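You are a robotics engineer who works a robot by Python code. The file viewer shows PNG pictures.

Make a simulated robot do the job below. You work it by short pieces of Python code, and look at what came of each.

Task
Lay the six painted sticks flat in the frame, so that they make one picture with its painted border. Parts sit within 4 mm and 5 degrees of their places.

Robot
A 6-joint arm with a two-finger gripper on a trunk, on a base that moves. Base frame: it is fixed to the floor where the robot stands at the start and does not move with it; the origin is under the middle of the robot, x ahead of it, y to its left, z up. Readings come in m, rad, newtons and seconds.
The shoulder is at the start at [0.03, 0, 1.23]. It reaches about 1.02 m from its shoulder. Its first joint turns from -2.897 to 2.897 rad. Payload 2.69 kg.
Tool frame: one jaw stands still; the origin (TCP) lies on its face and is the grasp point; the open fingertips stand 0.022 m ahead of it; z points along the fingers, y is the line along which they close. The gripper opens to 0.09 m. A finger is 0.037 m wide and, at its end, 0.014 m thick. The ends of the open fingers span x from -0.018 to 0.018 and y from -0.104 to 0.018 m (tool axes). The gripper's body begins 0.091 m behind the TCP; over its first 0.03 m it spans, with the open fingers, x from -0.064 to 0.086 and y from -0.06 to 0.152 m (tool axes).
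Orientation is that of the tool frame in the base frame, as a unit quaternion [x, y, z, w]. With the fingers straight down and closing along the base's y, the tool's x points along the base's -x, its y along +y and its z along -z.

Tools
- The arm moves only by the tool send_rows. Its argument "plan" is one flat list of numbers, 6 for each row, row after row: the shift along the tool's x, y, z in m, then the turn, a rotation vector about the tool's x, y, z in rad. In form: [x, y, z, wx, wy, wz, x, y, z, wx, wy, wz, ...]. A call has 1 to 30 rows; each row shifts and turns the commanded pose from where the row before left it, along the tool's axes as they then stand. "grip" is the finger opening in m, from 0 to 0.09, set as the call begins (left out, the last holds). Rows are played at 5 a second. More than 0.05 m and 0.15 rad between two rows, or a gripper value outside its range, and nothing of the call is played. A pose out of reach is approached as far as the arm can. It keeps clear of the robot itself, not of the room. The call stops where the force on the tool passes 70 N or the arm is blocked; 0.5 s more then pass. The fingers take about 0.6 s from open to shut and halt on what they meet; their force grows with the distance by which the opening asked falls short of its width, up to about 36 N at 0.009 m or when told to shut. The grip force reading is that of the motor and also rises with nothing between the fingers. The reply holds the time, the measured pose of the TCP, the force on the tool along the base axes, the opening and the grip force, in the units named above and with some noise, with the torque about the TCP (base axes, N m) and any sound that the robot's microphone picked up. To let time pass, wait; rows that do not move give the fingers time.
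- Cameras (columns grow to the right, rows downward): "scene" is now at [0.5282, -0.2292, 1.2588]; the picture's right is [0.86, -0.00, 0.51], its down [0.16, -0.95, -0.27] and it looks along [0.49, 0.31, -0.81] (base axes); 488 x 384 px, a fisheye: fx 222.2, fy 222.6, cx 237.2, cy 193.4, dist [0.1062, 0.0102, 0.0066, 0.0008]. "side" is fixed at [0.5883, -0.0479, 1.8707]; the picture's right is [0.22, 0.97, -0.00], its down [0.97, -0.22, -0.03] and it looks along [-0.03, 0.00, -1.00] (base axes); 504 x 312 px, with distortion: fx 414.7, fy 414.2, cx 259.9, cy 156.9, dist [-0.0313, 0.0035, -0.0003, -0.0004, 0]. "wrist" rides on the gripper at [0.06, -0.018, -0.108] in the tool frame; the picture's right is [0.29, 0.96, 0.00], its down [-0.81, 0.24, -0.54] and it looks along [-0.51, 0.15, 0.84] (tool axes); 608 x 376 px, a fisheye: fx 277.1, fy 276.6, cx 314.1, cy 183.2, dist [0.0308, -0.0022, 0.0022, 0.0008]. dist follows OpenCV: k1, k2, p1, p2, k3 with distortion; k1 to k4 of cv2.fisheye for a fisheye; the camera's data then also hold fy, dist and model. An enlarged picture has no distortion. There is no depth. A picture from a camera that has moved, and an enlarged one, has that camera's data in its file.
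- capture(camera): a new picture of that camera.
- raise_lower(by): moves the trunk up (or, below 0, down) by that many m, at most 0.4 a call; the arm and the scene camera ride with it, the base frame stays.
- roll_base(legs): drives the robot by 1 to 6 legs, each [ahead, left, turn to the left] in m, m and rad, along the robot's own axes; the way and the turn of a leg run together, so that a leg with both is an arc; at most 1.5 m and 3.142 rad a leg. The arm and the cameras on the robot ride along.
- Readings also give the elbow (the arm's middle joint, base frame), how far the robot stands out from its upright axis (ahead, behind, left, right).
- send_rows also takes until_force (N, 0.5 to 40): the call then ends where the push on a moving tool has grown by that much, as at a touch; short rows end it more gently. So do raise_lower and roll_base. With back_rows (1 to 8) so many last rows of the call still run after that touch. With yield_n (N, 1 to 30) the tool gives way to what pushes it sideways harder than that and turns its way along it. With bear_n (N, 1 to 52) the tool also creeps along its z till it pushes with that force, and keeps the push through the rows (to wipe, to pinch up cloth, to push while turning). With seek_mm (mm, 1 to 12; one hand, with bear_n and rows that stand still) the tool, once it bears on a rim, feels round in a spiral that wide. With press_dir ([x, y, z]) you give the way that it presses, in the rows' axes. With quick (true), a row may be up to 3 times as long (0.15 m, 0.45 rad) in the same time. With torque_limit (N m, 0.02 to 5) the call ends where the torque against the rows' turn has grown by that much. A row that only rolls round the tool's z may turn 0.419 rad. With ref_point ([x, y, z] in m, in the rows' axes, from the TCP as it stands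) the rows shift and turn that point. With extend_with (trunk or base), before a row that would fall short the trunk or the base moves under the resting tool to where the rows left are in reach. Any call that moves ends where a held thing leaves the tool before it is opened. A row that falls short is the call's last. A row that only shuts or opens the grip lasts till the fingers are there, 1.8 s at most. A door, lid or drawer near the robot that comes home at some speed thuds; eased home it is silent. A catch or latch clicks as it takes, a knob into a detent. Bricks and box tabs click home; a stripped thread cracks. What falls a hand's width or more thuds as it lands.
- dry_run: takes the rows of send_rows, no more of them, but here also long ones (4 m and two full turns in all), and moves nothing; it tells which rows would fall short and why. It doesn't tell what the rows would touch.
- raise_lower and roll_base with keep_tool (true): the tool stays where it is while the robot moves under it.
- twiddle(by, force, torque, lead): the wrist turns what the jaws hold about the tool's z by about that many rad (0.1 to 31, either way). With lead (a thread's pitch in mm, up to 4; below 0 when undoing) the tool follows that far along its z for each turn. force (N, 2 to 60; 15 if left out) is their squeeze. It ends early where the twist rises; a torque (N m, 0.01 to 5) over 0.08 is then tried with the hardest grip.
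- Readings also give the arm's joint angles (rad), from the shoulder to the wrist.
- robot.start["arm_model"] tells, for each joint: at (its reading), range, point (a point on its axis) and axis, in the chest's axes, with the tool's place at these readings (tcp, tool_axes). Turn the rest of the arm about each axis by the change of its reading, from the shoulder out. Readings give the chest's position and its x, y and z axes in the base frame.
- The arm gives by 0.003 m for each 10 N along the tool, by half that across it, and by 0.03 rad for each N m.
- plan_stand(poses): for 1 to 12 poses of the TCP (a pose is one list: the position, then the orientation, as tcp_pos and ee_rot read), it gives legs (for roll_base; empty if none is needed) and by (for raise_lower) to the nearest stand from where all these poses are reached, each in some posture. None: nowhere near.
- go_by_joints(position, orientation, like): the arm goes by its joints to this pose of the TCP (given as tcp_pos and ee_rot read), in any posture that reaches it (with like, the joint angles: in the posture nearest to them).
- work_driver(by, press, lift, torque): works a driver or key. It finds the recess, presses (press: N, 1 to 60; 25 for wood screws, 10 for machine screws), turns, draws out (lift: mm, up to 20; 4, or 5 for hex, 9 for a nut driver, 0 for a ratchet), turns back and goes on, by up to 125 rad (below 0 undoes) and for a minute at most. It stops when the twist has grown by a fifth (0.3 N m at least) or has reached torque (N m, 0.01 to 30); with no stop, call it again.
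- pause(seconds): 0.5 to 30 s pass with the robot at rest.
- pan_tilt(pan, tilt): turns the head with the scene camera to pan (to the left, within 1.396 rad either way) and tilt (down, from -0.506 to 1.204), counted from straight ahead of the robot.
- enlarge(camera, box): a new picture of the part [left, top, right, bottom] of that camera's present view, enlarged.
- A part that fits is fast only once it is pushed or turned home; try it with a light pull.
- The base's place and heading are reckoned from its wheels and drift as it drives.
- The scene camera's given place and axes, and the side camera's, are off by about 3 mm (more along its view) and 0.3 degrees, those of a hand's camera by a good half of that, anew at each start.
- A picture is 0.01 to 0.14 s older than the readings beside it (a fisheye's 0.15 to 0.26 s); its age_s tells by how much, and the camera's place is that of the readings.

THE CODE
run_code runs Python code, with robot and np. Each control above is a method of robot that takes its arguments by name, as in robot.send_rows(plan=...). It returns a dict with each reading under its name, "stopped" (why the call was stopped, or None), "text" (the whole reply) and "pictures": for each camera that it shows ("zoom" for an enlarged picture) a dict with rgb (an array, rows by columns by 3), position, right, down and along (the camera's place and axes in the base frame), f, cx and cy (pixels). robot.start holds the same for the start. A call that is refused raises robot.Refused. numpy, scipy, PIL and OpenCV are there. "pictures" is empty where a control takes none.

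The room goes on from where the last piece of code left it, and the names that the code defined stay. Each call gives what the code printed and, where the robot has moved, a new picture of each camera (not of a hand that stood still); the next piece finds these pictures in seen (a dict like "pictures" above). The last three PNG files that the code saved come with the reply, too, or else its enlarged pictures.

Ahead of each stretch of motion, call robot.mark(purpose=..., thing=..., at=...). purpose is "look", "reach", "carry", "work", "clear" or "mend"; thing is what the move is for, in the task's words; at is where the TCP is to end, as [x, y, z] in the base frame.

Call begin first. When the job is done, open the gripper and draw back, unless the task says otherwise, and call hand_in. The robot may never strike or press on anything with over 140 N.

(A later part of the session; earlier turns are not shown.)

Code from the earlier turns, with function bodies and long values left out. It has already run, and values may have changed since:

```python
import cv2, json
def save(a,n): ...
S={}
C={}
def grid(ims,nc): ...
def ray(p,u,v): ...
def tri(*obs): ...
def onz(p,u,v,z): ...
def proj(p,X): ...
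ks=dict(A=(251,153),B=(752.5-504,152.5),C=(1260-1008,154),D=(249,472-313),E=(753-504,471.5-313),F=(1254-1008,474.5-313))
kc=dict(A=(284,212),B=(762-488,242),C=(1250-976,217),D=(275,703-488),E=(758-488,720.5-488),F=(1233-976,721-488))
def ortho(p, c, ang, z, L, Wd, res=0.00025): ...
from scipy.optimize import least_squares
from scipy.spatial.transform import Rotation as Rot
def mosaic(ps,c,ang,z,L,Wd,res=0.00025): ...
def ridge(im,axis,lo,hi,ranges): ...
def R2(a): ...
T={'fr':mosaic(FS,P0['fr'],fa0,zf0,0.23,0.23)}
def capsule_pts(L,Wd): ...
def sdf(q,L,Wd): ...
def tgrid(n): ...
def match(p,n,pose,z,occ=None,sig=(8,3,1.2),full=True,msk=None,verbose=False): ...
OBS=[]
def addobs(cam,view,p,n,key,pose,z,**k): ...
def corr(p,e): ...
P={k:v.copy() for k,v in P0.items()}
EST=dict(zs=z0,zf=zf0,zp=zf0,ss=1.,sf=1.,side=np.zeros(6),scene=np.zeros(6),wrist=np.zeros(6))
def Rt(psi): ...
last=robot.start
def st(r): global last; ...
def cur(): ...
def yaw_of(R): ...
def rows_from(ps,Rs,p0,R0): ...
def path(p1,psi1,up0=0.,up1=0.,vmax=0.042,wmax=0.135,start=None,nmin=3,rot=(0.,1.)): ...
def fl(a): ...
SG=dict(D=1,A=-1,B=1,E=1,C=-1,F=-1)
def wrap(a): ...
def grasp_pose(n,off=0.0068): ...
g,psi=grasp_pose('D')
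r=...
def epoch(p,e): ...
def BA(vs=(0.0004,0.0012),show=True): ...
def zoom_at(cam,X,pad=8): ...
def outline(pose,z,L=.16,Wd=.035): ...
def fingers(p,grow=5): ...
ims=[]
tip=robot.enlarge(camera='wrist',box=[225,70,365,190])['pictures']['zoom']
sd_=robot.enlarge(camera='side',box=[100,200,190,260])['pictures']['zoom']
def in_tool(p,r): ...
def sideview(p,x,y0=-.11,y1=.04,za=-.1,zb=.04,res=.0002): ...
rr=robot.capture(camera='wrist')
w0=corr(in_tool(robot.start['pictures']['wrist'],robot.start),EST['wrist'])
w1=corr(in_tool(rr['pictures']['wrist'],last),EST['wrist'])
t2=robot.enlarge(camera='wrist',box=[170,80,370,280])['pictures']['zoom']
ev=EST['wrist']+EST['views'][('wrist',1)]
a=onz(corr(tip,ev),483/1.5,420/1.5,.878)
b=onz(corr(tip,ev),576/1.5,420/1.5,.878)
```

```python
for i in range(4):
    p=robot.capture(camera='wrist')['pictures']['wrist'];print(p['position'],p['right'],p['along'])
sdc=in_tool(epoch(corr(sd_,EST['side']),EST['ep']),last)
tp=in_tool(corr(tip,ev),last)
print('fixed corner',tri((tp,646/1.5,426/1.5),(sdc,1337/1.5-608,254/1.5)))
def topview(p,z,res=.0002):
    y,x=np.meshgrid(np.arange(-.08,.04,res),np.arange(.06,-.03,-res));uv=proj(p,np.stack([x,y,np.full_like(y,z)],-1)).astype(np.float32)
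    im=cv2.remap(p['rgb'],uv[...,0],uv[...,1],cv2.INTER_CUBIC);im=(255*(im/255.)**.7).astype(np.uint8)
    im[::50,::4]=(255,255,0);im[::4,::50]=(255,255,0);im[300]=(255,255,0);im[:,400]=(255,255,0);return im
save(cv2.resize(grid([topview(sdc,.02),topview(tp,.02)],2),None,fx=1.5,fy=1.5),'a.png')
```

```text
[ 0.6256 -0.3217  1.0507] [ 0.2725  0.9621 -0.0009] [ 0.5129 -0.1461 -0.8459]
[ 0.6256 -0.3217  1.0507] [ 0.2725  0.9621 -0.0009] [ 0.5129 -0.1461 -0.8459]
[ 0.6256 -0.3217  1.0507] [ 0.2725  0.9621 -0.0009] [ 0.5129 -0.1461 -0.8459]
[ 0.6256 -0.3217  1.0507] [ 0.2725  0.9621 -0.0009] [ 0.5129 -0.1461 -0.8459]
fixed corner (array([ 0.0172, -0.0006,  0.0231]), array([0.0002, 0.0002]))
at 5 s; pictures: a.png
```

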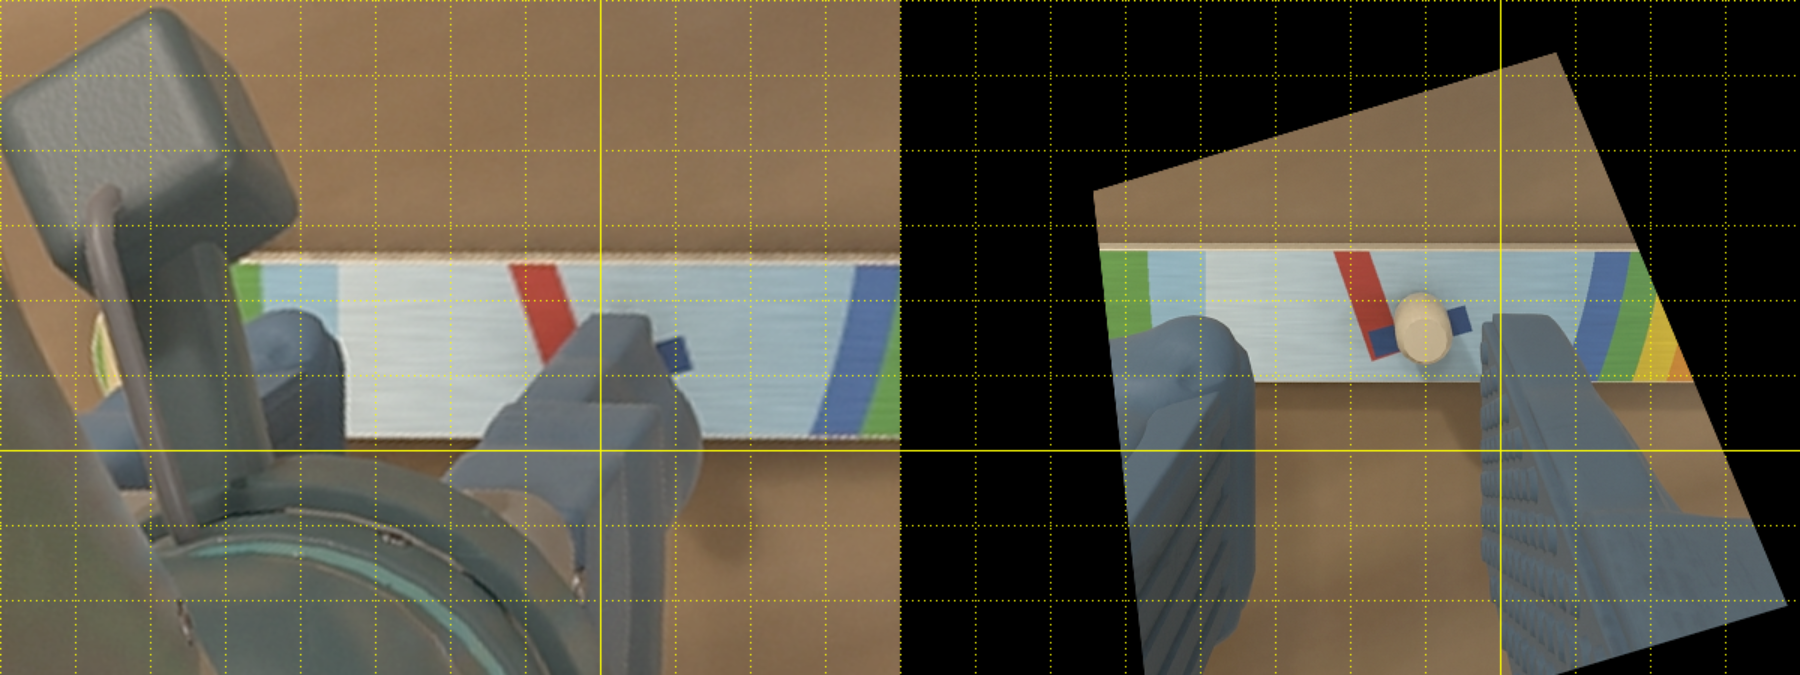

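```python
def Mc(p): return Rot.from_matrix(np.c_[p['right'],p['down'],p['along']])
RCT=Rot.concatenate([Mc(in_tool(robot.start['pictures']['wrist'],robot.start)),Mc(in_tool(tip,last))]).mean()
PCT=np.array([0.060,-0.018,-0.108]);print(RCT.as_matrix().T)
LOG=[]
def tool_from(p):
    R=Mc(p)*RCT.inv();return p['position']-R.apply(PCT),R
def cur():
    return tool_from(robot.capture(camera='wrist')['pictures']['wrist'])
def st(r):
    global last;last=r
    R=Rot.from_quat(r['ee_rot']);e=(R*Rot.from_quat([0,1,0,0]).inv()).as_euler('zxy',degrees=True)
    p,Rc=cur();ec=(Rc*Rot.from_quat([0,1,0,0]).inv()).as_euler('zxy',degrees=True)
    LOG.append((r['tcp_pos'],r['ee_rot'],p,Rc))
    print('t',r['clock'],'pos',r['tcp_pos'],np.round(e,2),'cam',p,np.round(ec,2),'F',r['ft_force'],'T',r['torque'],'gap',r['finger_gap'],r['finger_force'],'stop',r['stopped'])
    ex=[l for l in r['text'].split('\n') if not l.startswith(('clock','tcp_pos','ee_rot','ft_force','torque','finger_','joint','elbow','trunk','robot x','stands','chest','head'))]
    if ex:print('   ',ex)
    return r
g,psi=grasp_pose('D',0.007)
print(cur()[0],g)
robot.mark(purpose='reach',thing='first painted stick (cloud side)',at=fl([*g,0.892]))
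r=st(robot.send_rows(plan=path([*g,0.899],psi,up1=0.02,vmax=.025),grip=0.022))
def lookstick(n,key,view,z=None,add=True):
    z=EST['zs'] if z is None else z
    p=zoom_at('wrist',outline(P[key],z));oc=fingers(p)
    addobs('wrist',view,p,n,key,P[key],z,sig=(10,6,3,1.2),occ=oc,msk=lambda q:abs(q[...,0])>0.022)
    return p
p=lookstick('D','D',2);lookstick('E','E',2);BA()
tip=robot.enlarge(camera='wrist',box=[245,90,365,200])['pictures']['zoom']
save(cv2.resize(grid([tip['rgb'],p['rgb']],2),None,fx=1.4,fy=1.4),'b.png')
```

```text
[[ 0.2875  0.9578  0.0023]
 [-0.8087  0.244  -0.5352]
 [-0.5132  0.1521  0.8447]]
[ 0.6857 -0.3386  0.9426] [ 0.6864 -0.3368]
t 5.7 pos [0.6865, -0.3374, 0.8993] [-32.52  -0.03  -0.11] cam [ 0.6864 -0.3368  0.8984] [-32.5    0.02  -0.11] F [1.2, 0.1, -0.1] T [0.03, 0.0, 0.0] gap 0.022 0.2 stop None
D shift [1.3666 1.2004] [ 0.0003 -0.0183 -0.003  -0.0625 -0.0001  0.    ] err 19.9 6
E shift [ 6.6766 -5.4417] [0.0096 0.0362 0.1624 0.0184 0.1435 0.    ] err 21.9 8
rms 0.6465124719607985 z,scale [0.8797 0.8848 0.8848 0.9654 0.9669] [0.0018 0.0018 0.0102 0.002  0.0021] ep [-0.0044 -0.0063  0.0189]
side [-6.09 -0.66 18.4   2.28 -3.25  1.2 ] sd [1.51 1.67 2.09 1.39 1.11 2.29]
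scene [-5.26  3.72  1.62  1.08  8.62 -4.74] sd [1.27 1.25 1.79 1.66 1.4  2.12]
wrist [ 2.7   4.35 -4.7  25.31 -2.77 -1.74] sd [1.2  1.23 1.79 0.9  1.39 1.95]
A [ 0.5391 -0.2485 -1.9065] [1.41 1.28 2.51]
B [ 0.577  -0.0546  1.4128] [1.49 1.33 2.5 ]
C [ 0.6043 -0.1778 -1.8433] [1.41 1.26 2.5 ]
D [ 0.6773 -0.3393  1.0166] [1.39 1.24 2.46]
E [ 0.718  -0.2241  2.9038] [1.39 1.24 2.48]
F [ 0.725  -0.1222 -1.335 ] [1.43 1.27 2.49]
fr [ 0.7256  0.1307 -0.2043] [1.69 1.49 2.42]
('scene', 0) [-0.13  0.1   0.02  0.06  0.5  -0.27]
('wrist', 0) [  0.17  -1.82   3.21 -20.43   7.82   3.94]
('wrist', 1) [ -0.46  -2.39  -3.41 -15.76  13.12 -14.33]
('wrist', 2) [  0.49   4.52   0.07  40.24 -21.38  10.11]
bad [('wrist', 0, 'fr', np.float64(0.26)), ('side', 0, 'D', np.float64(0.23)), ('scene', 0, 'D', np.float64(0.25)), ('wrist', 0, 'D', np.float64(0.25)), ('side', 0, 'E', np.float64(0.56)), ('scene', 0, 'E', np.float64(0.58)), ('wrist', 1, 'D', np.float64(0.32)), ('wrist', 1, 'E', np.float64(0.78)), ('wrist', 2, 'D', np.float64(1.13)), ('wrist', 2, 'E', np.float64(2.65))]
at 6 s; pictures: scene, wrist, side, b.png
```

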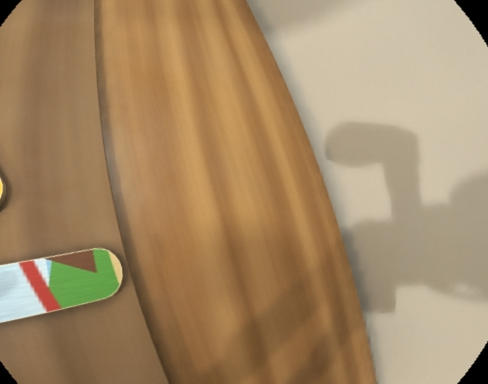

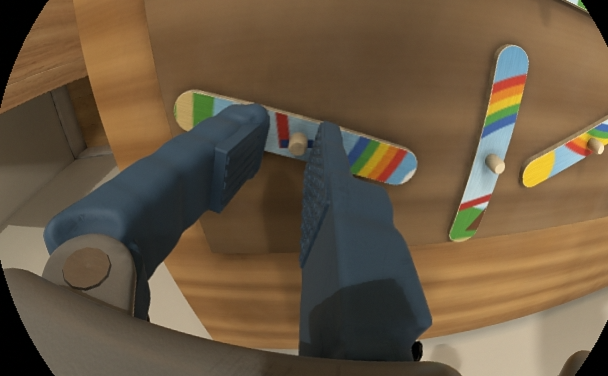

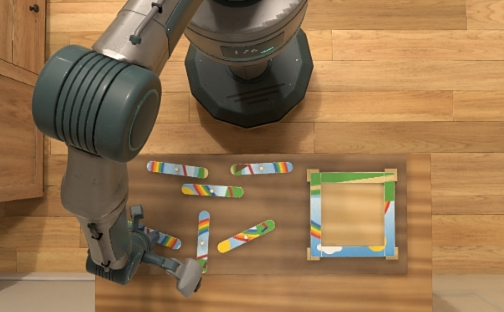

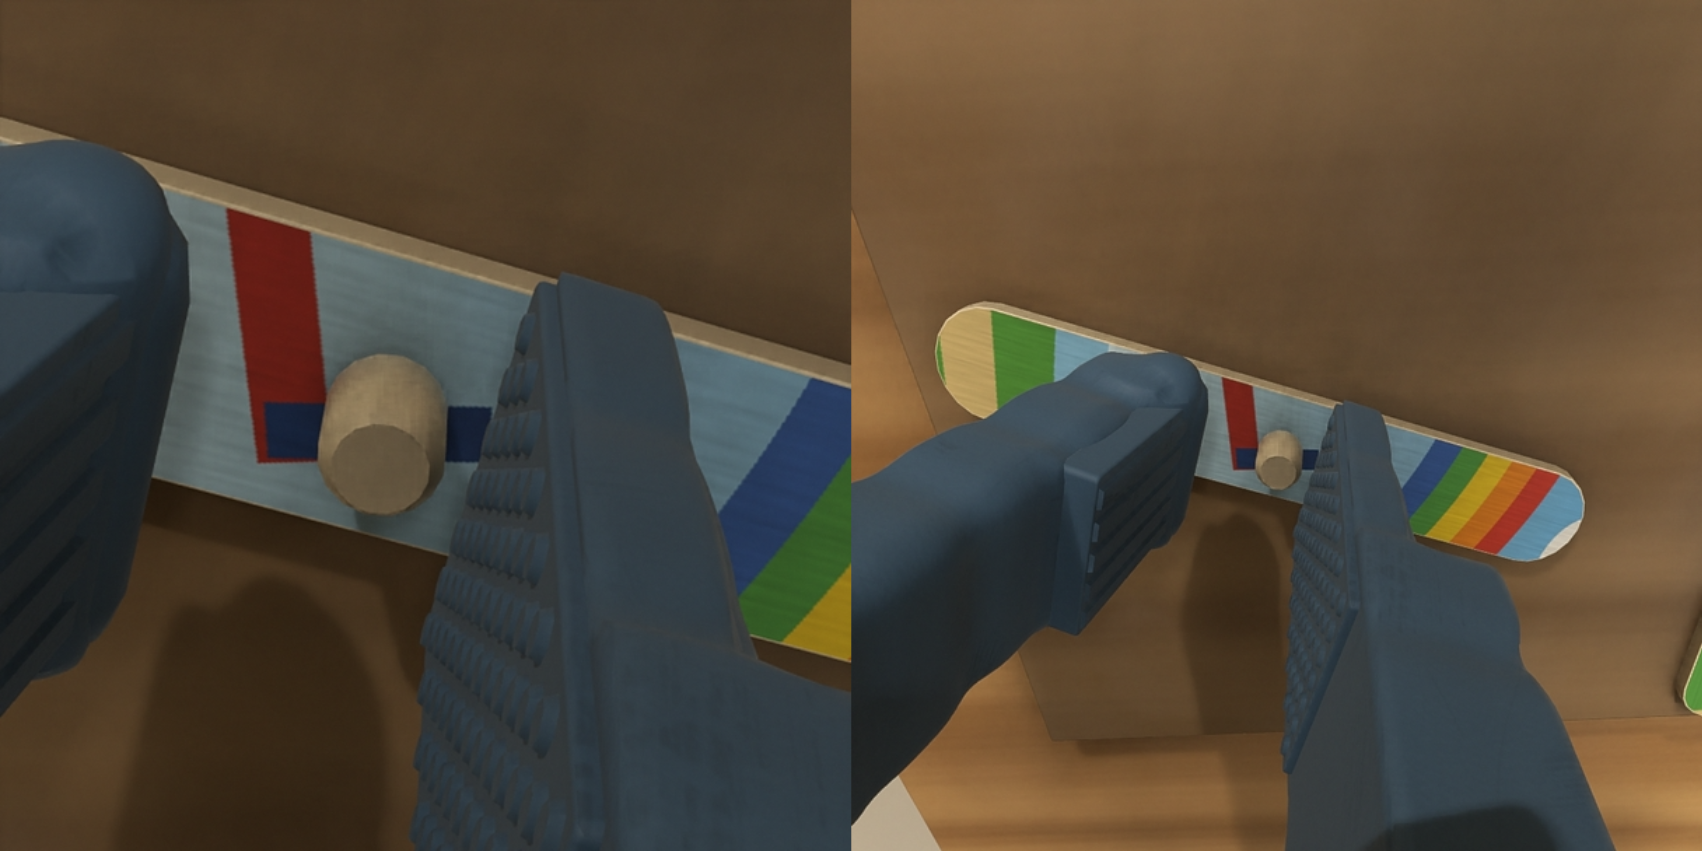

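```python
OBS[:]=[o for o in OBS if o['view']!=2];BA(show=False);BA(show=False)
ims=[]
for n in 'DE':
    p=zoom_at('wrist',outline(P[n],EST['zs']));oc=fingers(p);pc=corr(p,EST['wrist'])
    print({k:v for k,v in p.items() if k!='rgb'})
    ims+=[T[n],ortho(pc,P[n],P[n][2],EST['zs'],.17,.04)]
    q=dict(pc);q['rgb']=p['rgb'].copy();q['rgb'][oc]=0;ims.append(ortho(q,P[n],P[n][2],EST['zs'],.17,.04))
    match(pc,n,P[n],EST['zs'],occ=oc,sig=(4,2,1.2),verbose=True)
save(grid(ims,3),'a.png')
```

```text
{'position': array([ 0.6259, -0.3198,  1.0063]), 'right': array([ 0.2722,  0.9622, -0.0014]), 'down': array([ 0.8122, -0.229 ,  0.5367]), 'along': array([ 0.5161, -0.1472, -0.8438]), 'f': 487.7, 'cx': 334.0, 'cy': 397.7, 'age_s': 0.251}
D shift [-2.7248  1.3145] [-0.0203 -0.0021 -0.0125 -0.0842 -0.0603  0.    ] err 6.3 4
{'position': array([ 0.6259, -0.3198,  1.0063]), 'right': array([ 0.2722,  0.9622, -0.0014]), 'down': array([ 0.8122, -0.229 ,  0.5367]), 'along': array([ 0.5161, -0.1472, -0.8438]), 'f': 473.8, 'cx': -128.4, 'cy': 426.1, 'age_s': 0.251}
E shift [1.9259 3.5487] [-0.0358 -0.017  -0.0042  0.0273  0.01    0.    ] err 8.0 8
at 6 s; pictures: none, as the robot has not moved
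```

View /workdir/runs/start0/a.png

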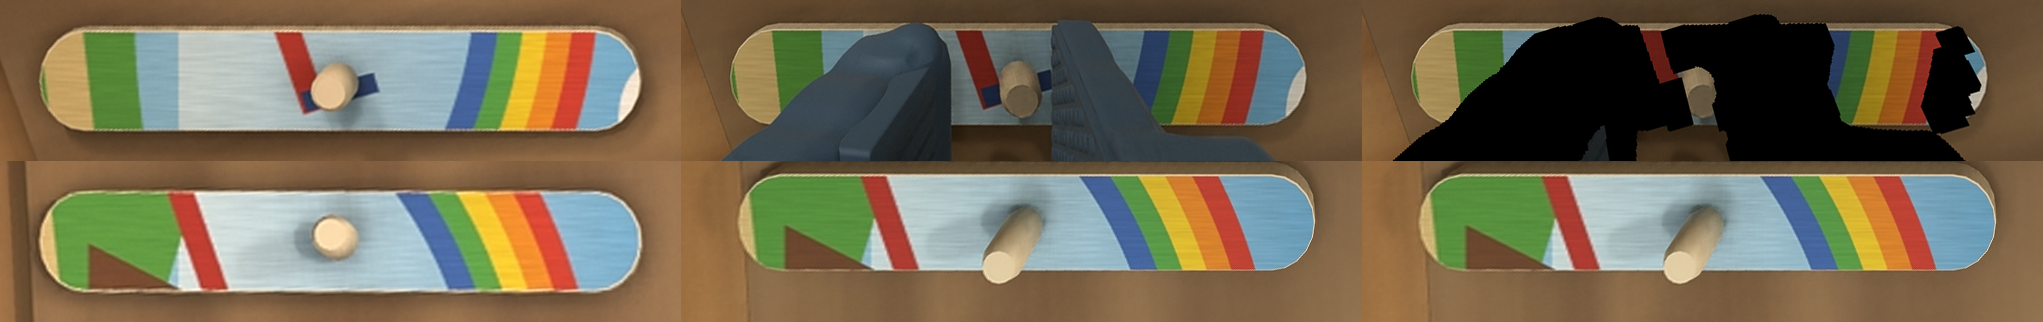

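```python
r=st(robot.pause(seconds=0.5))
OBS[:]=[o for o in OBS if o['view']!=1];BA(show=False)
# finger mask from fixed polygons in the raw wrist picture
RAW=robot.capture(camera='wrist')['pictures']['wrist']
def rawmask(gap):
    m=np.zeros((376,608),np.uint8);dx=(0.022-gap)*1850;dy=(0.022-gap)*800
    cv2.fillPoly(m,[np.array([(317,119),(339,122),(349,150),(356,179),(388,185),(399,222),(436,320),(425,376),(295,376),(297,200),(304,155)],np.int32)],1)
    mv=np.array([(222,105),(258,100),(271,110),(269,150),(256,178),(225,216),(170,240),(140,376),(40,376),(42,225),(100,180),(150,150),(185,127)],float)
    k=np.clip(np.linalg.norm(mv-[88,267],axis=1)/225,0,1)[:,None]*(mv[:,1:]<300)
    cv2.fillPoly(m,[np.round(mv+k*[dx,dy]).astype(np.int32)],1);m[345:]=1
    return m
def fingers(p):
    h,w=p['rgb'].shape[:2];u,v=np.meshgrid(np.arange(w),np.arange(h))
    d=np.stack([(u-p['cx'])/p['f']+1e-9,(v-p['cy'])/p['f'],np.ones((h,w))],-1)
    q=dict(RAW);q.update(position=np.zeros(3),right=np.eye(3)[0],down=np.eye(3)[1],along=np.eye(3)[2])
    uv=proj(q,d).astype(np.float32)
    return cv2.remap(rawmask(last['finger_gap']),uv[...,0],uv[...,1],cv2.INTER_NEAREST)>0
def addobs(cam,view,p,n,key,pose,z,**k):
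    pc=corr(p,EST[cam])
    if cam=='side':pc=epoch(pc,EST['ep'])
    r=match(pc,n,pose,z,verbose=True,**k)
    if r is not None and r[2]<(9 if n=='fr' else 5): OBS.append(dict(cam=cam,view=view,p={a:b for a,b in p.items() if a!='rgb'},key=key,q=r[0],uv=r[1]))
    else: print('  rejected',n)
def lookstick(n,key,view,z=None,full=True):
    z=EST['zs'] if z is None else z
    p=zoom_at('wrist',outline(P[key],z));oc=fingers(p)
    addobs('wrist',view,p,n,key,P[key],z,sig=(6,3,1.2),occ=oc,full=full)
    return p
p=lookstick('D','D',2,full=False);lookstick('E','E',2);BA()
im=p['rgb'].copy();im[fingers(p),0]=150
tip=robot.enlarge(camera='wrist',box=[245,90,365,200])['pictures']['zoom']
save(cv2.resize(grid([tip['rgb'],im],2),None,fx=1.4,fy=1.4),'b.png')
```

```text
t 6.2 pos [0.6866, -0.3376, 0.8996] [-32.52  -0.03  -0.11] cam [ 0.6863 -0.337   0.8988] [-32.52   0.01  -0.15] F [-0.4, 1.0, 0.3] T [-0.05, 0.01, -0.03] gap 0.022 0.1 stop None
    ['mean force: [-0.45, 0.11, 0.06]']
D shift [-0.008   0.7546] [-0.0156 -0.0002  0.0002 -0.0156  0.      0.    ] err 2.0 6
E shift [0.7898 1.2875] [-0.0158  0.0003 -0.0003 -0.0128 -0.0008  0.    ] err 2.1 8
rms 0.04541267365316376 z,scale [0.8659 0.8719 0.8719 1.0023 1.0032] [0.0019 0.0019 0.0102 0.0021 0.0022] ep [-0.0011 -0.     -0.0001]
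side [ 1.49  0.16 -3.16 -0.25 -0.38  2.07] sd [1.52 1.68 2.12 1.35 1.08 2.31]
scene [-2.36  2.44  4.44  2.36  9.61 -3.27] sd [1.27 1.25 1.8  1.66 1.39 2.13]
wrist [ 0.14  0.51 -1.43  0.54  4.68  2.61] sd [1.2  1.23 1.79 1.   1.49 1.99]
A [ 0.5422 -0.2473 -1.9264] [1.45 1.34 2.7 ]
B [ 0.5854 -0.0472  1.3928] [1.55 1.38 2.7 ]
C [ 0.6112 -0.1754 -1.8634] [1.45 1.31 2.7 ]
D [ 0.6835 -0.344   1.0012] [1.42 1.29 2.68]
E [ 0.7279 -0.2259  2.867 ] [1.42 1.28 2.68]
F [ 0.7374 -0.1203 -1.3547] [1.47 1.31 2.73]
fr [ 0.7431  0.1417 -0.2236] [1.8  1.55 2.64]
('scene', 0) [-0.06  0.06  0.04  0.14  0.55 -0.19]
('wrist', 0) [ 0.01 -0.03  0.06  0.34  0.82  0.45]
('wrist', 2) [ 0.    0.07 -0.1  -0.25 -0.07 -0.03]
bad []
at 6 s; pictures: scene, wrist, side, b.png
```

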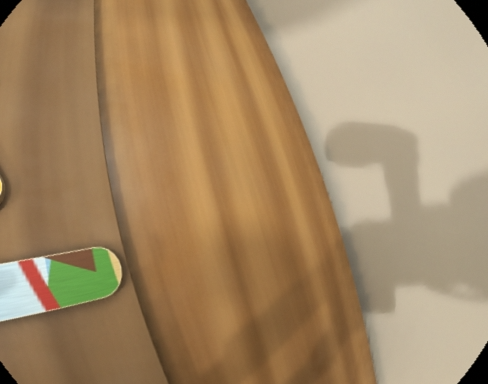

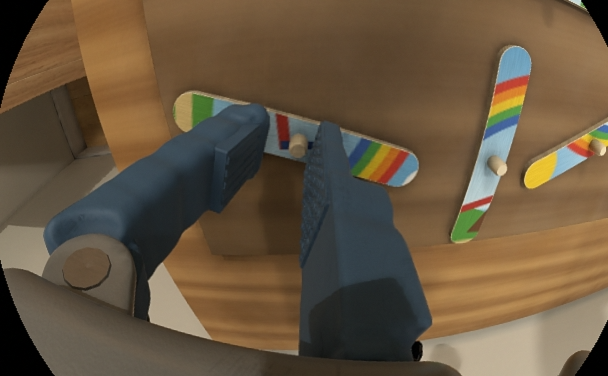

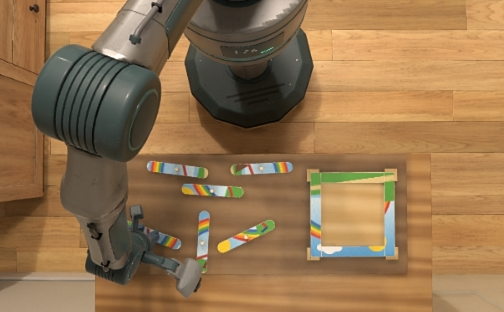

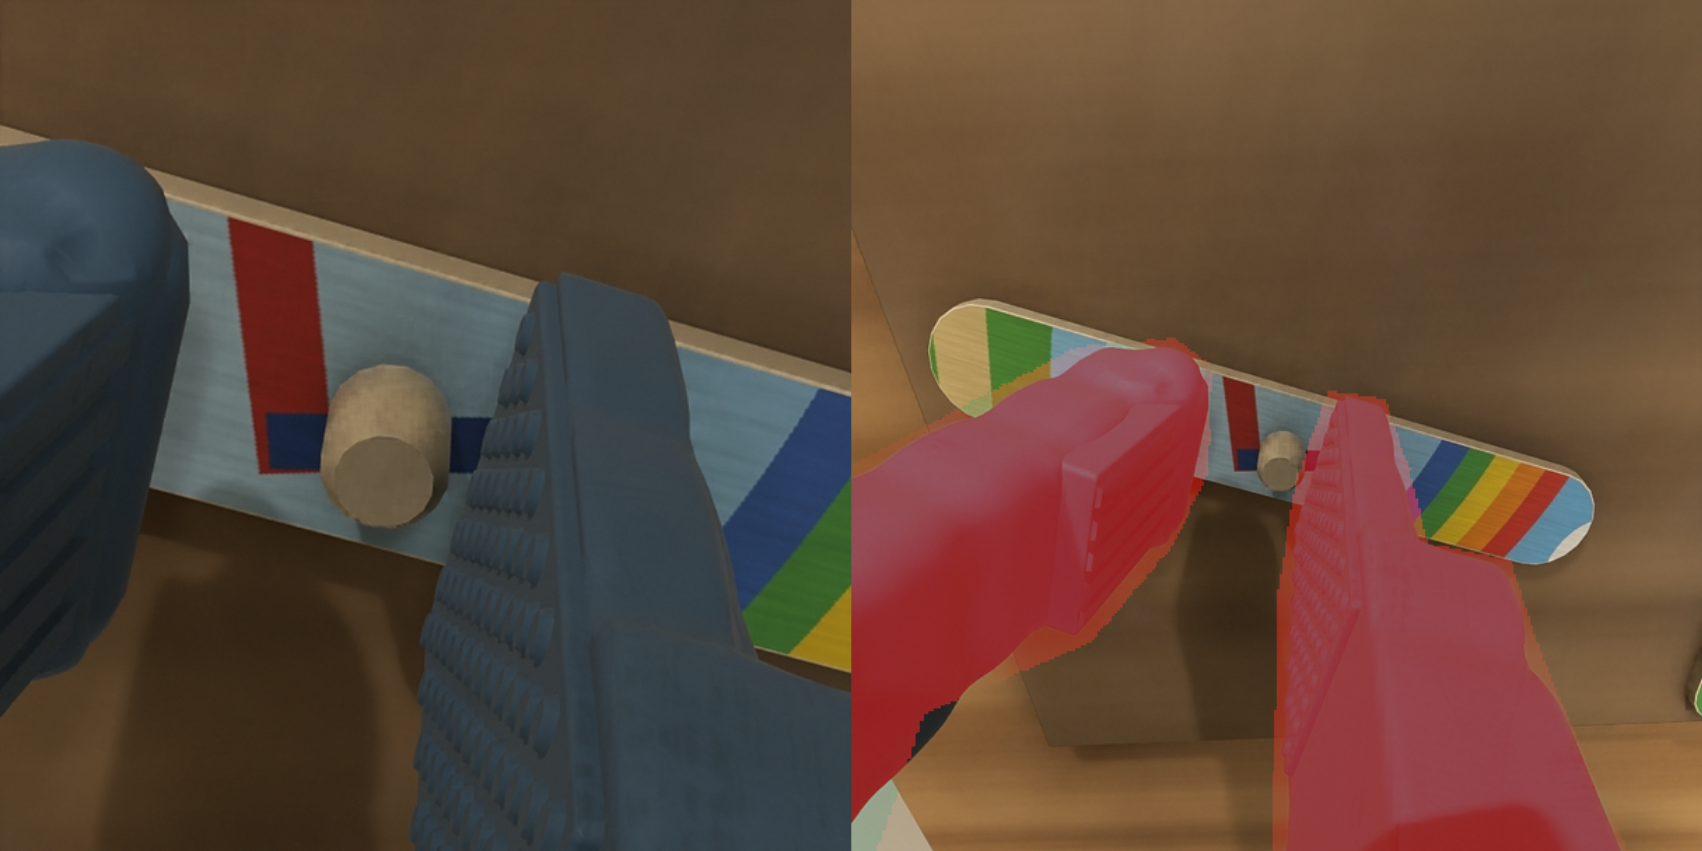

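```python
Z6=[0.]*6
pl=[-0.0007,-0.0003,0.004,0,0,0, -0.0003,-0.0001,0.0025,0,0,0]+[0,0,0.0008,0,0,0]*11+[0,0,-0.001,0,0,0]
r=st(robot.send_rows(plan=pl,until_force=3,back_rows=1))
tip=robot.enlarge(camera='wrist',box=[245,90,365,200])['pictures']['zoom']
```

```text
t 9.4 pos [0.6874, -0.3368, 0.8876] [-32.52  -0.03  -0.11] cam [ 0.6872 -0.3358  0.8888] [-32.51  -0.02  -0.22] F [-0.4, 0.3, -0.2] T [-0.04, 0.0, 0.04] gap 0.022 0.1 stop None
    ['a touch in row 12; it went on from row 14']
at 9 s; pictures: scene, wrist, side, 075_zoom.png
```

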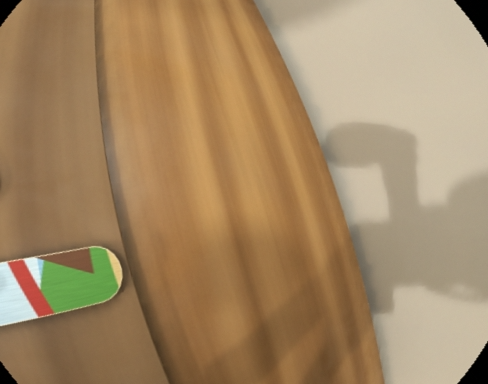

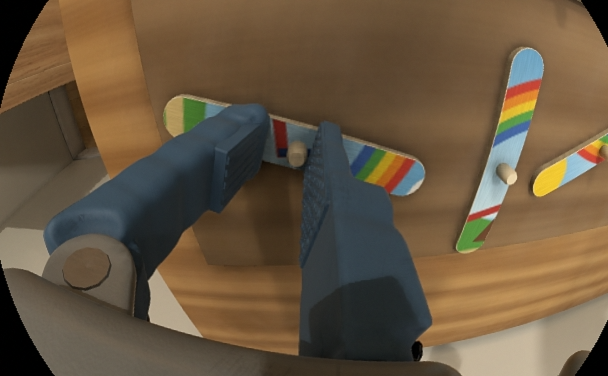

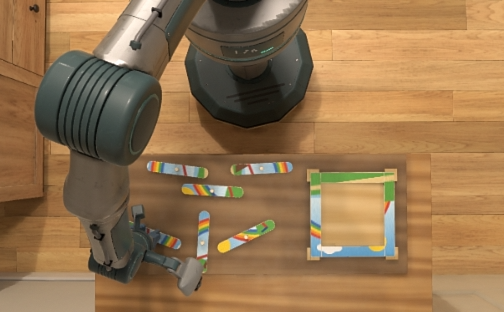

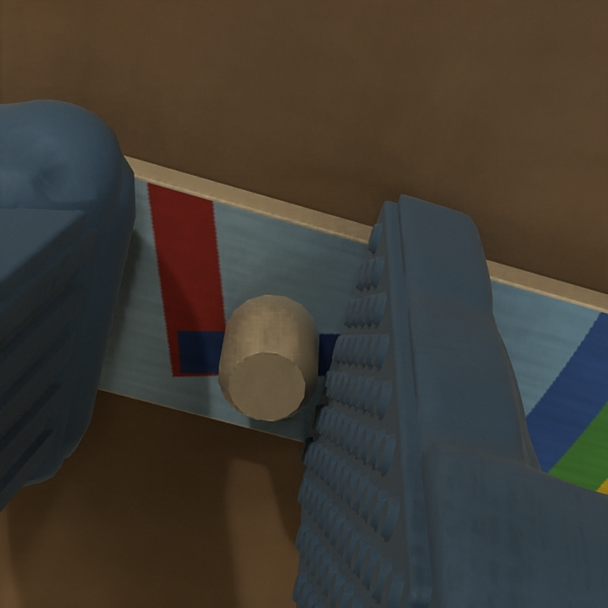

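```python
r=st(robot.send_rows(plan=Z6*2,grip=0.004))
tip=robot.enlarge(camera='wrist',box=[245,90,365,200])['pictures']['zoom']
```

```text
t 10.4 pos [0.6868, -0.3369, 0.8895] [-32.52  -0.03  -0.11] cam [ 0.6854 -0.3366  0.8892] [-32.49   0.06  -0.01] F [1.1, 0.7, 1.2] T [-0.02, -0.02, 0.0] gap 0.0042 0.0 stop None
    ['mean force: [0.3, 0.21, 0.58]']
at 10 s; pictures: scene, wrist, side, 079_zoom.png
```

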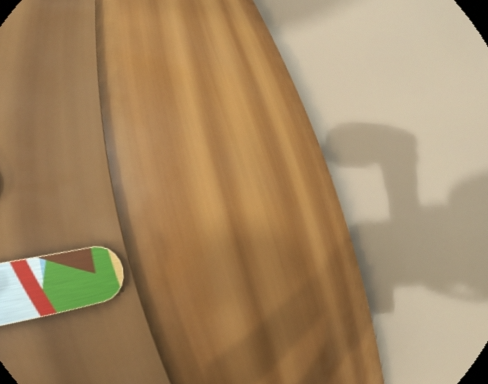

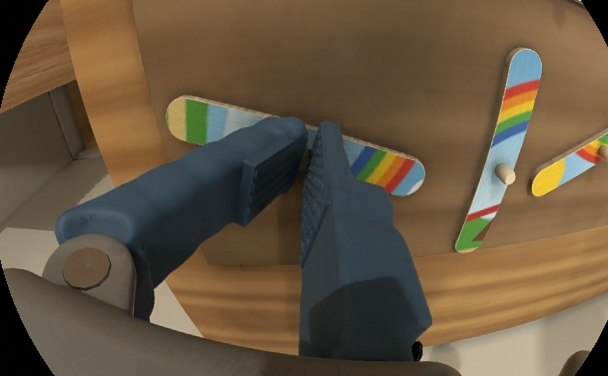

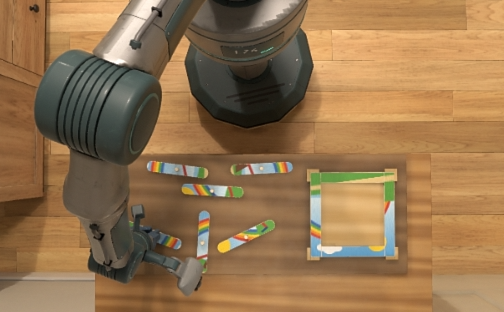

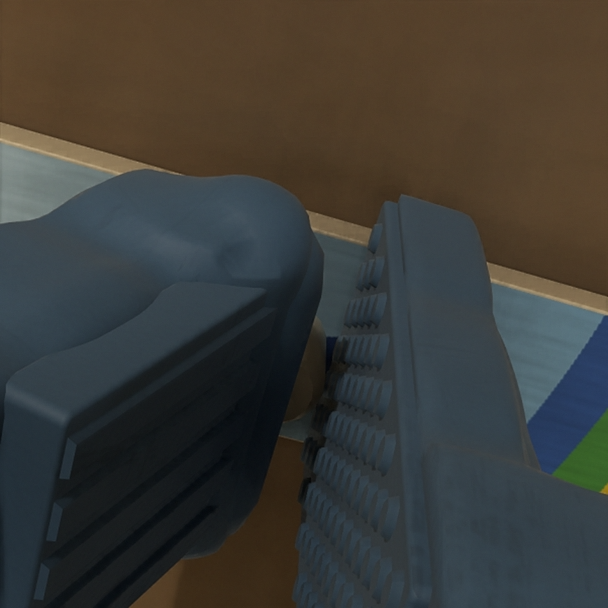

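```python
sc0=robot.start['pictures']['scene'];sc=robot.capture(camera='scene')['pictures']['scene']
Rm=Mc(sc)*Mc(sc0).inv()
tipw=cur()[0]+[0,0,-0.02]
d=Rm.inv().apply(tipw-sc['position']);d/=np.linalg.norm(d)
pan=np.arctan2(-d[0],-d[2]);tilt=np.arcsin(-d[1]);print(sc['position'],pan,tilt)
robot.mark(purpose='look',thing='knob of the first painted stick',at=fl(cur()[0]))
r=st(robot.pan_tilt(pan=float(pan),tilt=float(tilt)))
sc=robot.capture(camera='scene')['pictures']['scene'];print({k:v for k,v in sc.items() if k!='rgb'},proj(sc,tipw))
def box3(c,h): return np.array([c+np.array([a,b,e])*h for a in(-1,1) for b in(-1,1) for e in(-1,1)])
def gam(im,g=.65): return (255*(im/255.)**g).astype(np.uint8)
z1=zoom_at('scene',box3(tipw,.022),0);z2=zoom_at('side',box3(tipw,.05),0)
tip=robot.enlarge(camera='wrist',box=[245,90,365,200])['pictures']['zoom']
save(gam(grid([z1['rgb'],z2['rgb'],tip['rgb']],3)),'a.png')
```

```text
[ 0.7965 -0.2383  0.9854] 0.33931716366668496 0.8573216230945905
t 12.2 pos [0.6868, -0.3369, 0.8894] [-32.52   0.     0.  ] cam [ 0.6854 -0.3366  0.8891] [-32.49   0.05  -0.  ] F [0.2, -0.6, 1.2] T [0.0, -0.04, -0.01] gap 0.0042 0.1 stop None
{'position': array([ 0.6853, -0.2902,  0.9785]), 'right': array([ 0.7956, -0.5073, -0.3312]), 'down': array([-0.1413, -0.687 ,  0.7128]), 'along': array([-0.5891, -0.5203, -0.6182]), 'f': 222.2, 'cx': 237.2, 'cy': 193.4, 'fy': 222.6, 'dist': array([0.1062, 0.0102, 0.0066, 0.0008]), 'model': 'fisheye', 'age_s': 0.191} [364.9995  94.9265]
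at 12 s; pictures: scene, wrist, side, a.png
```

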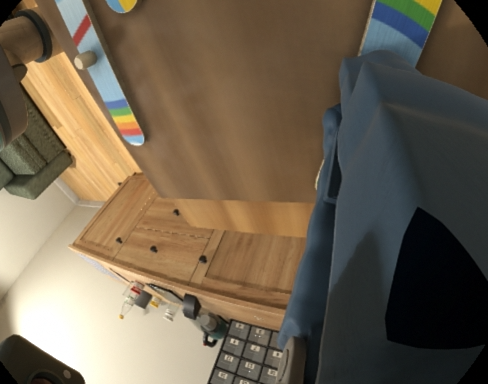

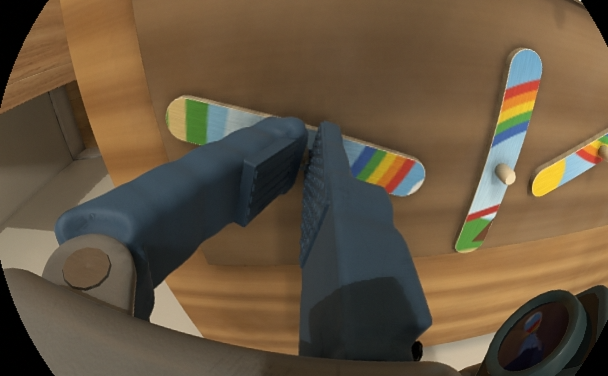

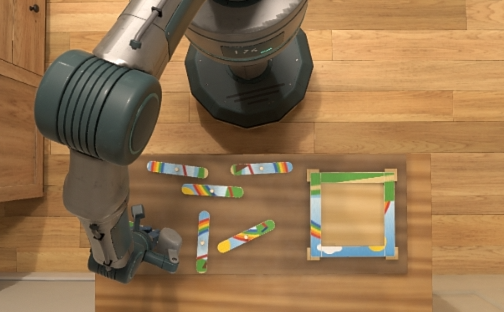

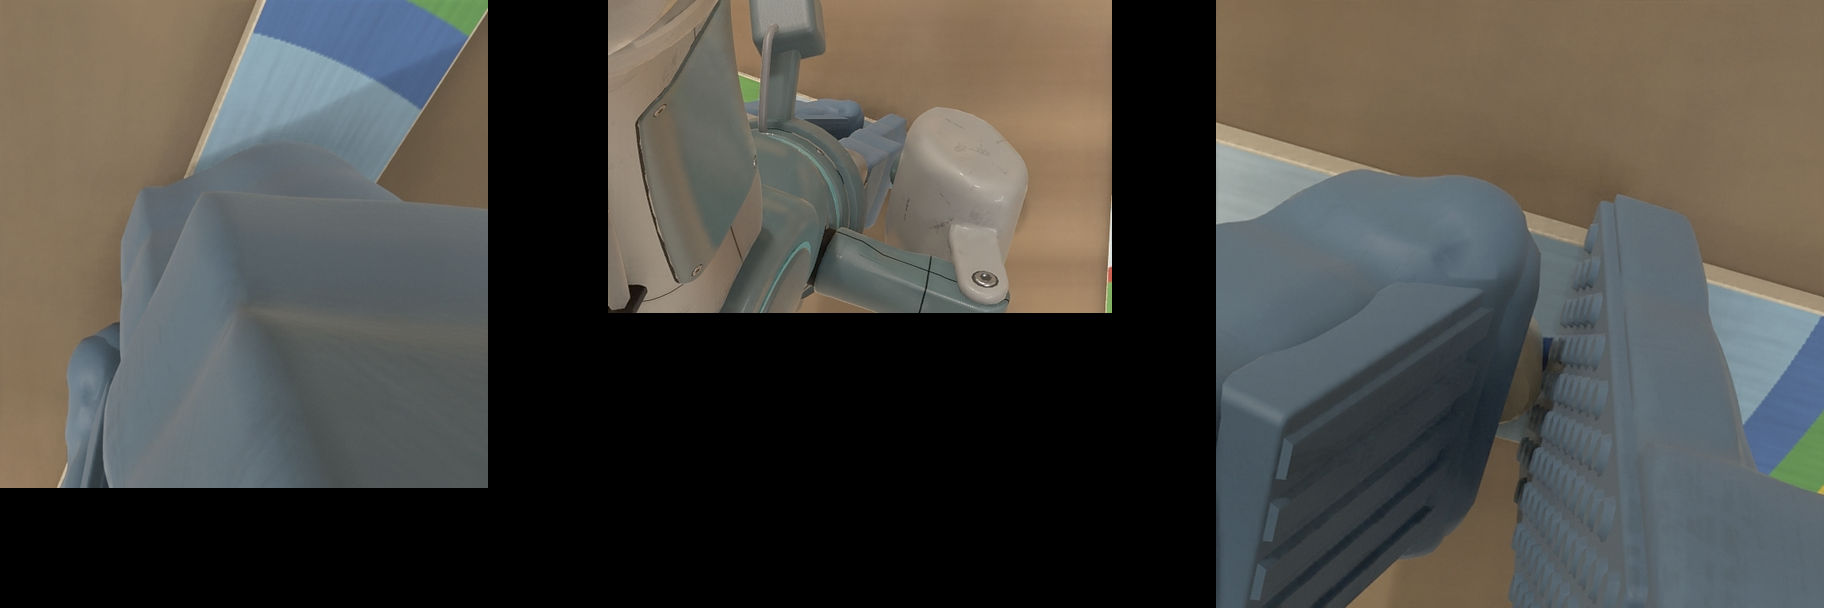

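```python
def to_tool(p,pose=None):
    t,R=cur() if pose is None else pose;R=R.inv();q=dict(p);q['position']=R.apply(p['position']-t)
    for k in('right','down','along'):q[k]=R.apply(p[k])
    return q
z1=robot.enlarge(camera='scene',box=[295,45,385,135])['pictures']['zoom']
z3=robot.enlarge(camera='scene',box=[270,30,440,200])['pictures']['zoom']
a=to_tool(corr(z1,EST['scene']));a3=to_tool(corr(z3,EST['scene']));b=to_tool(corr(tip,EST['wrist']));c=to_tool(epoch(corr(z2,EST['side']),EST['ep']))
print(a['position'],b['position'],c['position'])
def topview(p,z,res=.0001):
    y,x=np.meshgrid(np.arange(-.04,.02,res),np.arange(.03,-.03,-res));uv=proj(p,np.stack([x,y,np.full_like(y,z)],-1)).astype(np.float32)
    im=gam(cv2.remap(p['rgb'],uv[...,0],uv[...,1],cv2.INTER_CUBIC))
    im[::100,::4]=(255,255,0);im[::4,::100]=(255,255,0);im[300]=(255,255,0);im[:,400]=(255,255,0);return im
save(grid([topview(p,z) for z in(.022,.008) for p in(a3,b,c)],3),'a.png')
save(cv2.resize(gam(grid([z1['rgb'],tip['rgb']],2)),None,fx=1.5,fy=1.5),'b.png')
NV=(a,a3,b,c)
```

```text
[ 0.0276  0.0342 -0.0892] [ 0.0604 -0.018  -0.1095] [ 0.2386  0.1931 -0.9845]
at 12 s; pictures: a.png, b.png
```

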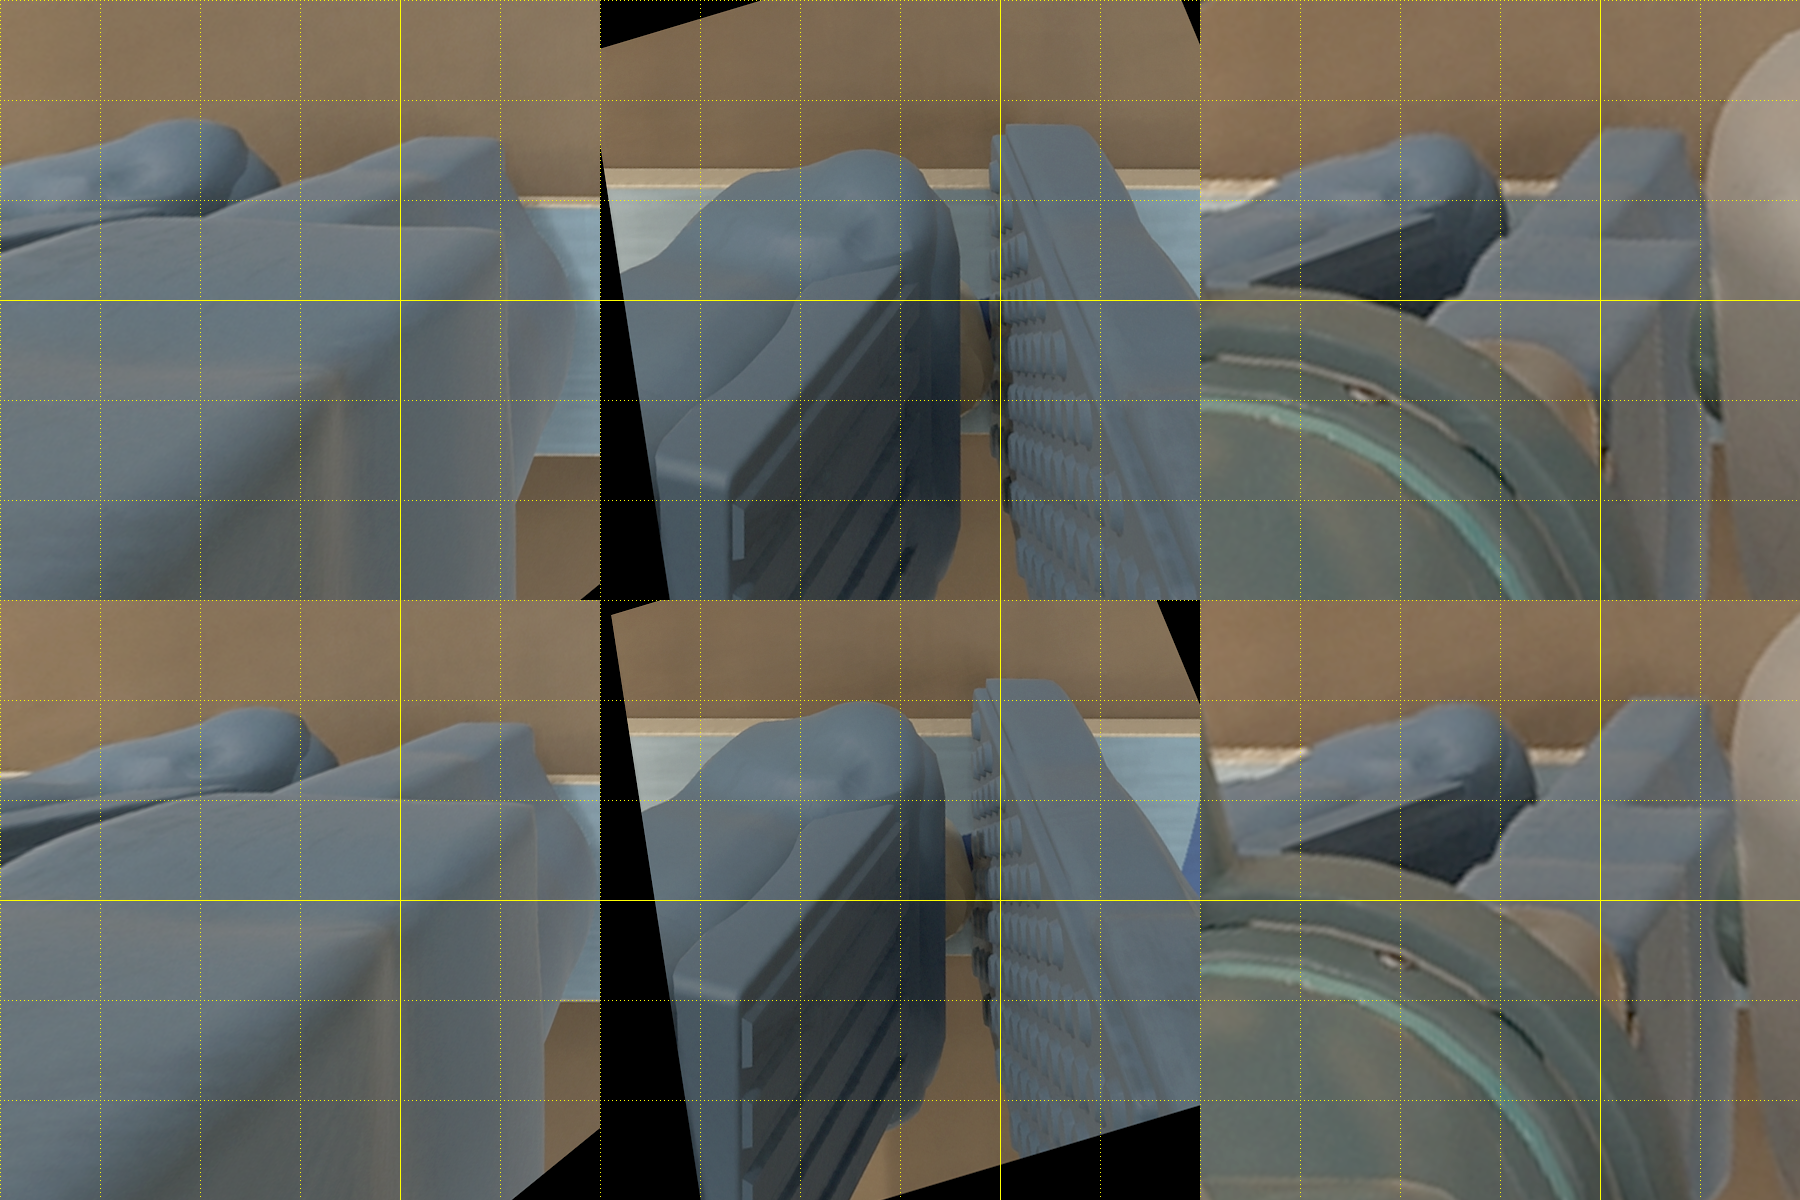

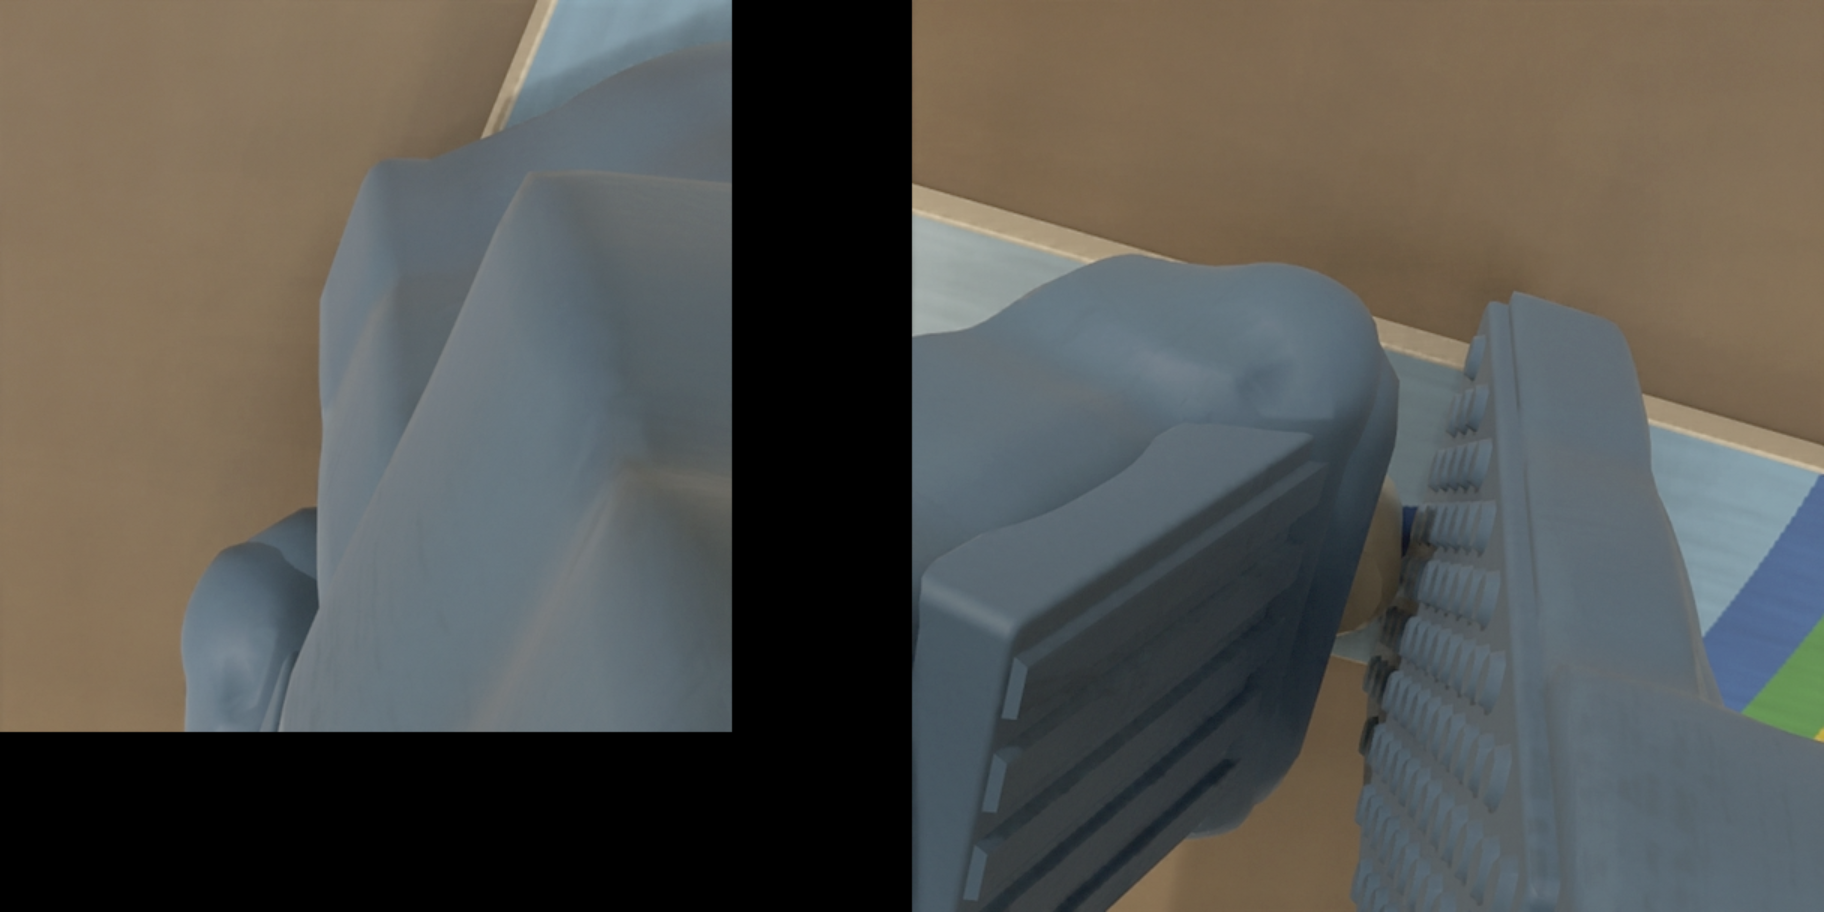

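```python
def elev(p,c,res=.00005):
    d=c-p['position'];d[2]=0;d/=np.linalg.norm(d);e=np.array([d[1],-d[0],0])
    a,z=np.meshgrid(np.arange(-.015,.015,res),np.arange(.02,-.01,-res));X=c+a[...,None]*e+z[...,None]*np.array([0,0,1.])
    uv=proj(p,X).astype(np.float32);im=gam(cv2.remap(p['rgb'],uv[...,0],uv[...,1],cv2.INTER_CUBIC),.9)
    im[::100,::4]=(255,0,255);im[::4,::100]=(255,0,255);return im
ims=[]
for cam,n in(('scene','A'),('wrist','E'),('wrist','F')):
    c=np.r_[P[n][:2],EST['zs']];p=corr(zoom_at(cam,box3(c+[0,0,.005],.012),0),EST[cam]);ims.append(elev(p,c))
    d=c-p['position'];print(n,'tan elev',-d[2]/np.hypot(*d[:2]))
save(grid(ims,3),'a.png')
w=robot.start['pictures']['wrist']['rgb']
s1=cv2.resize(w[255:365,140:260],None,fx=6,fy=6,interpolation=cv2.INTER_CUBIC)
s2=cv2.resize(gam(w[70:210,30:150]),None,fx=6,fy=6,interpolation=cv2.INTER_CUBIC)
save(grid([s1,s2],2),'b.png')
```

```text
A tan elev 0.7717688787258368
E tan elev 0.9531545010467107
F tan elev 0.5799733500667273
at 12 s; pictures: a.png, b.png
```

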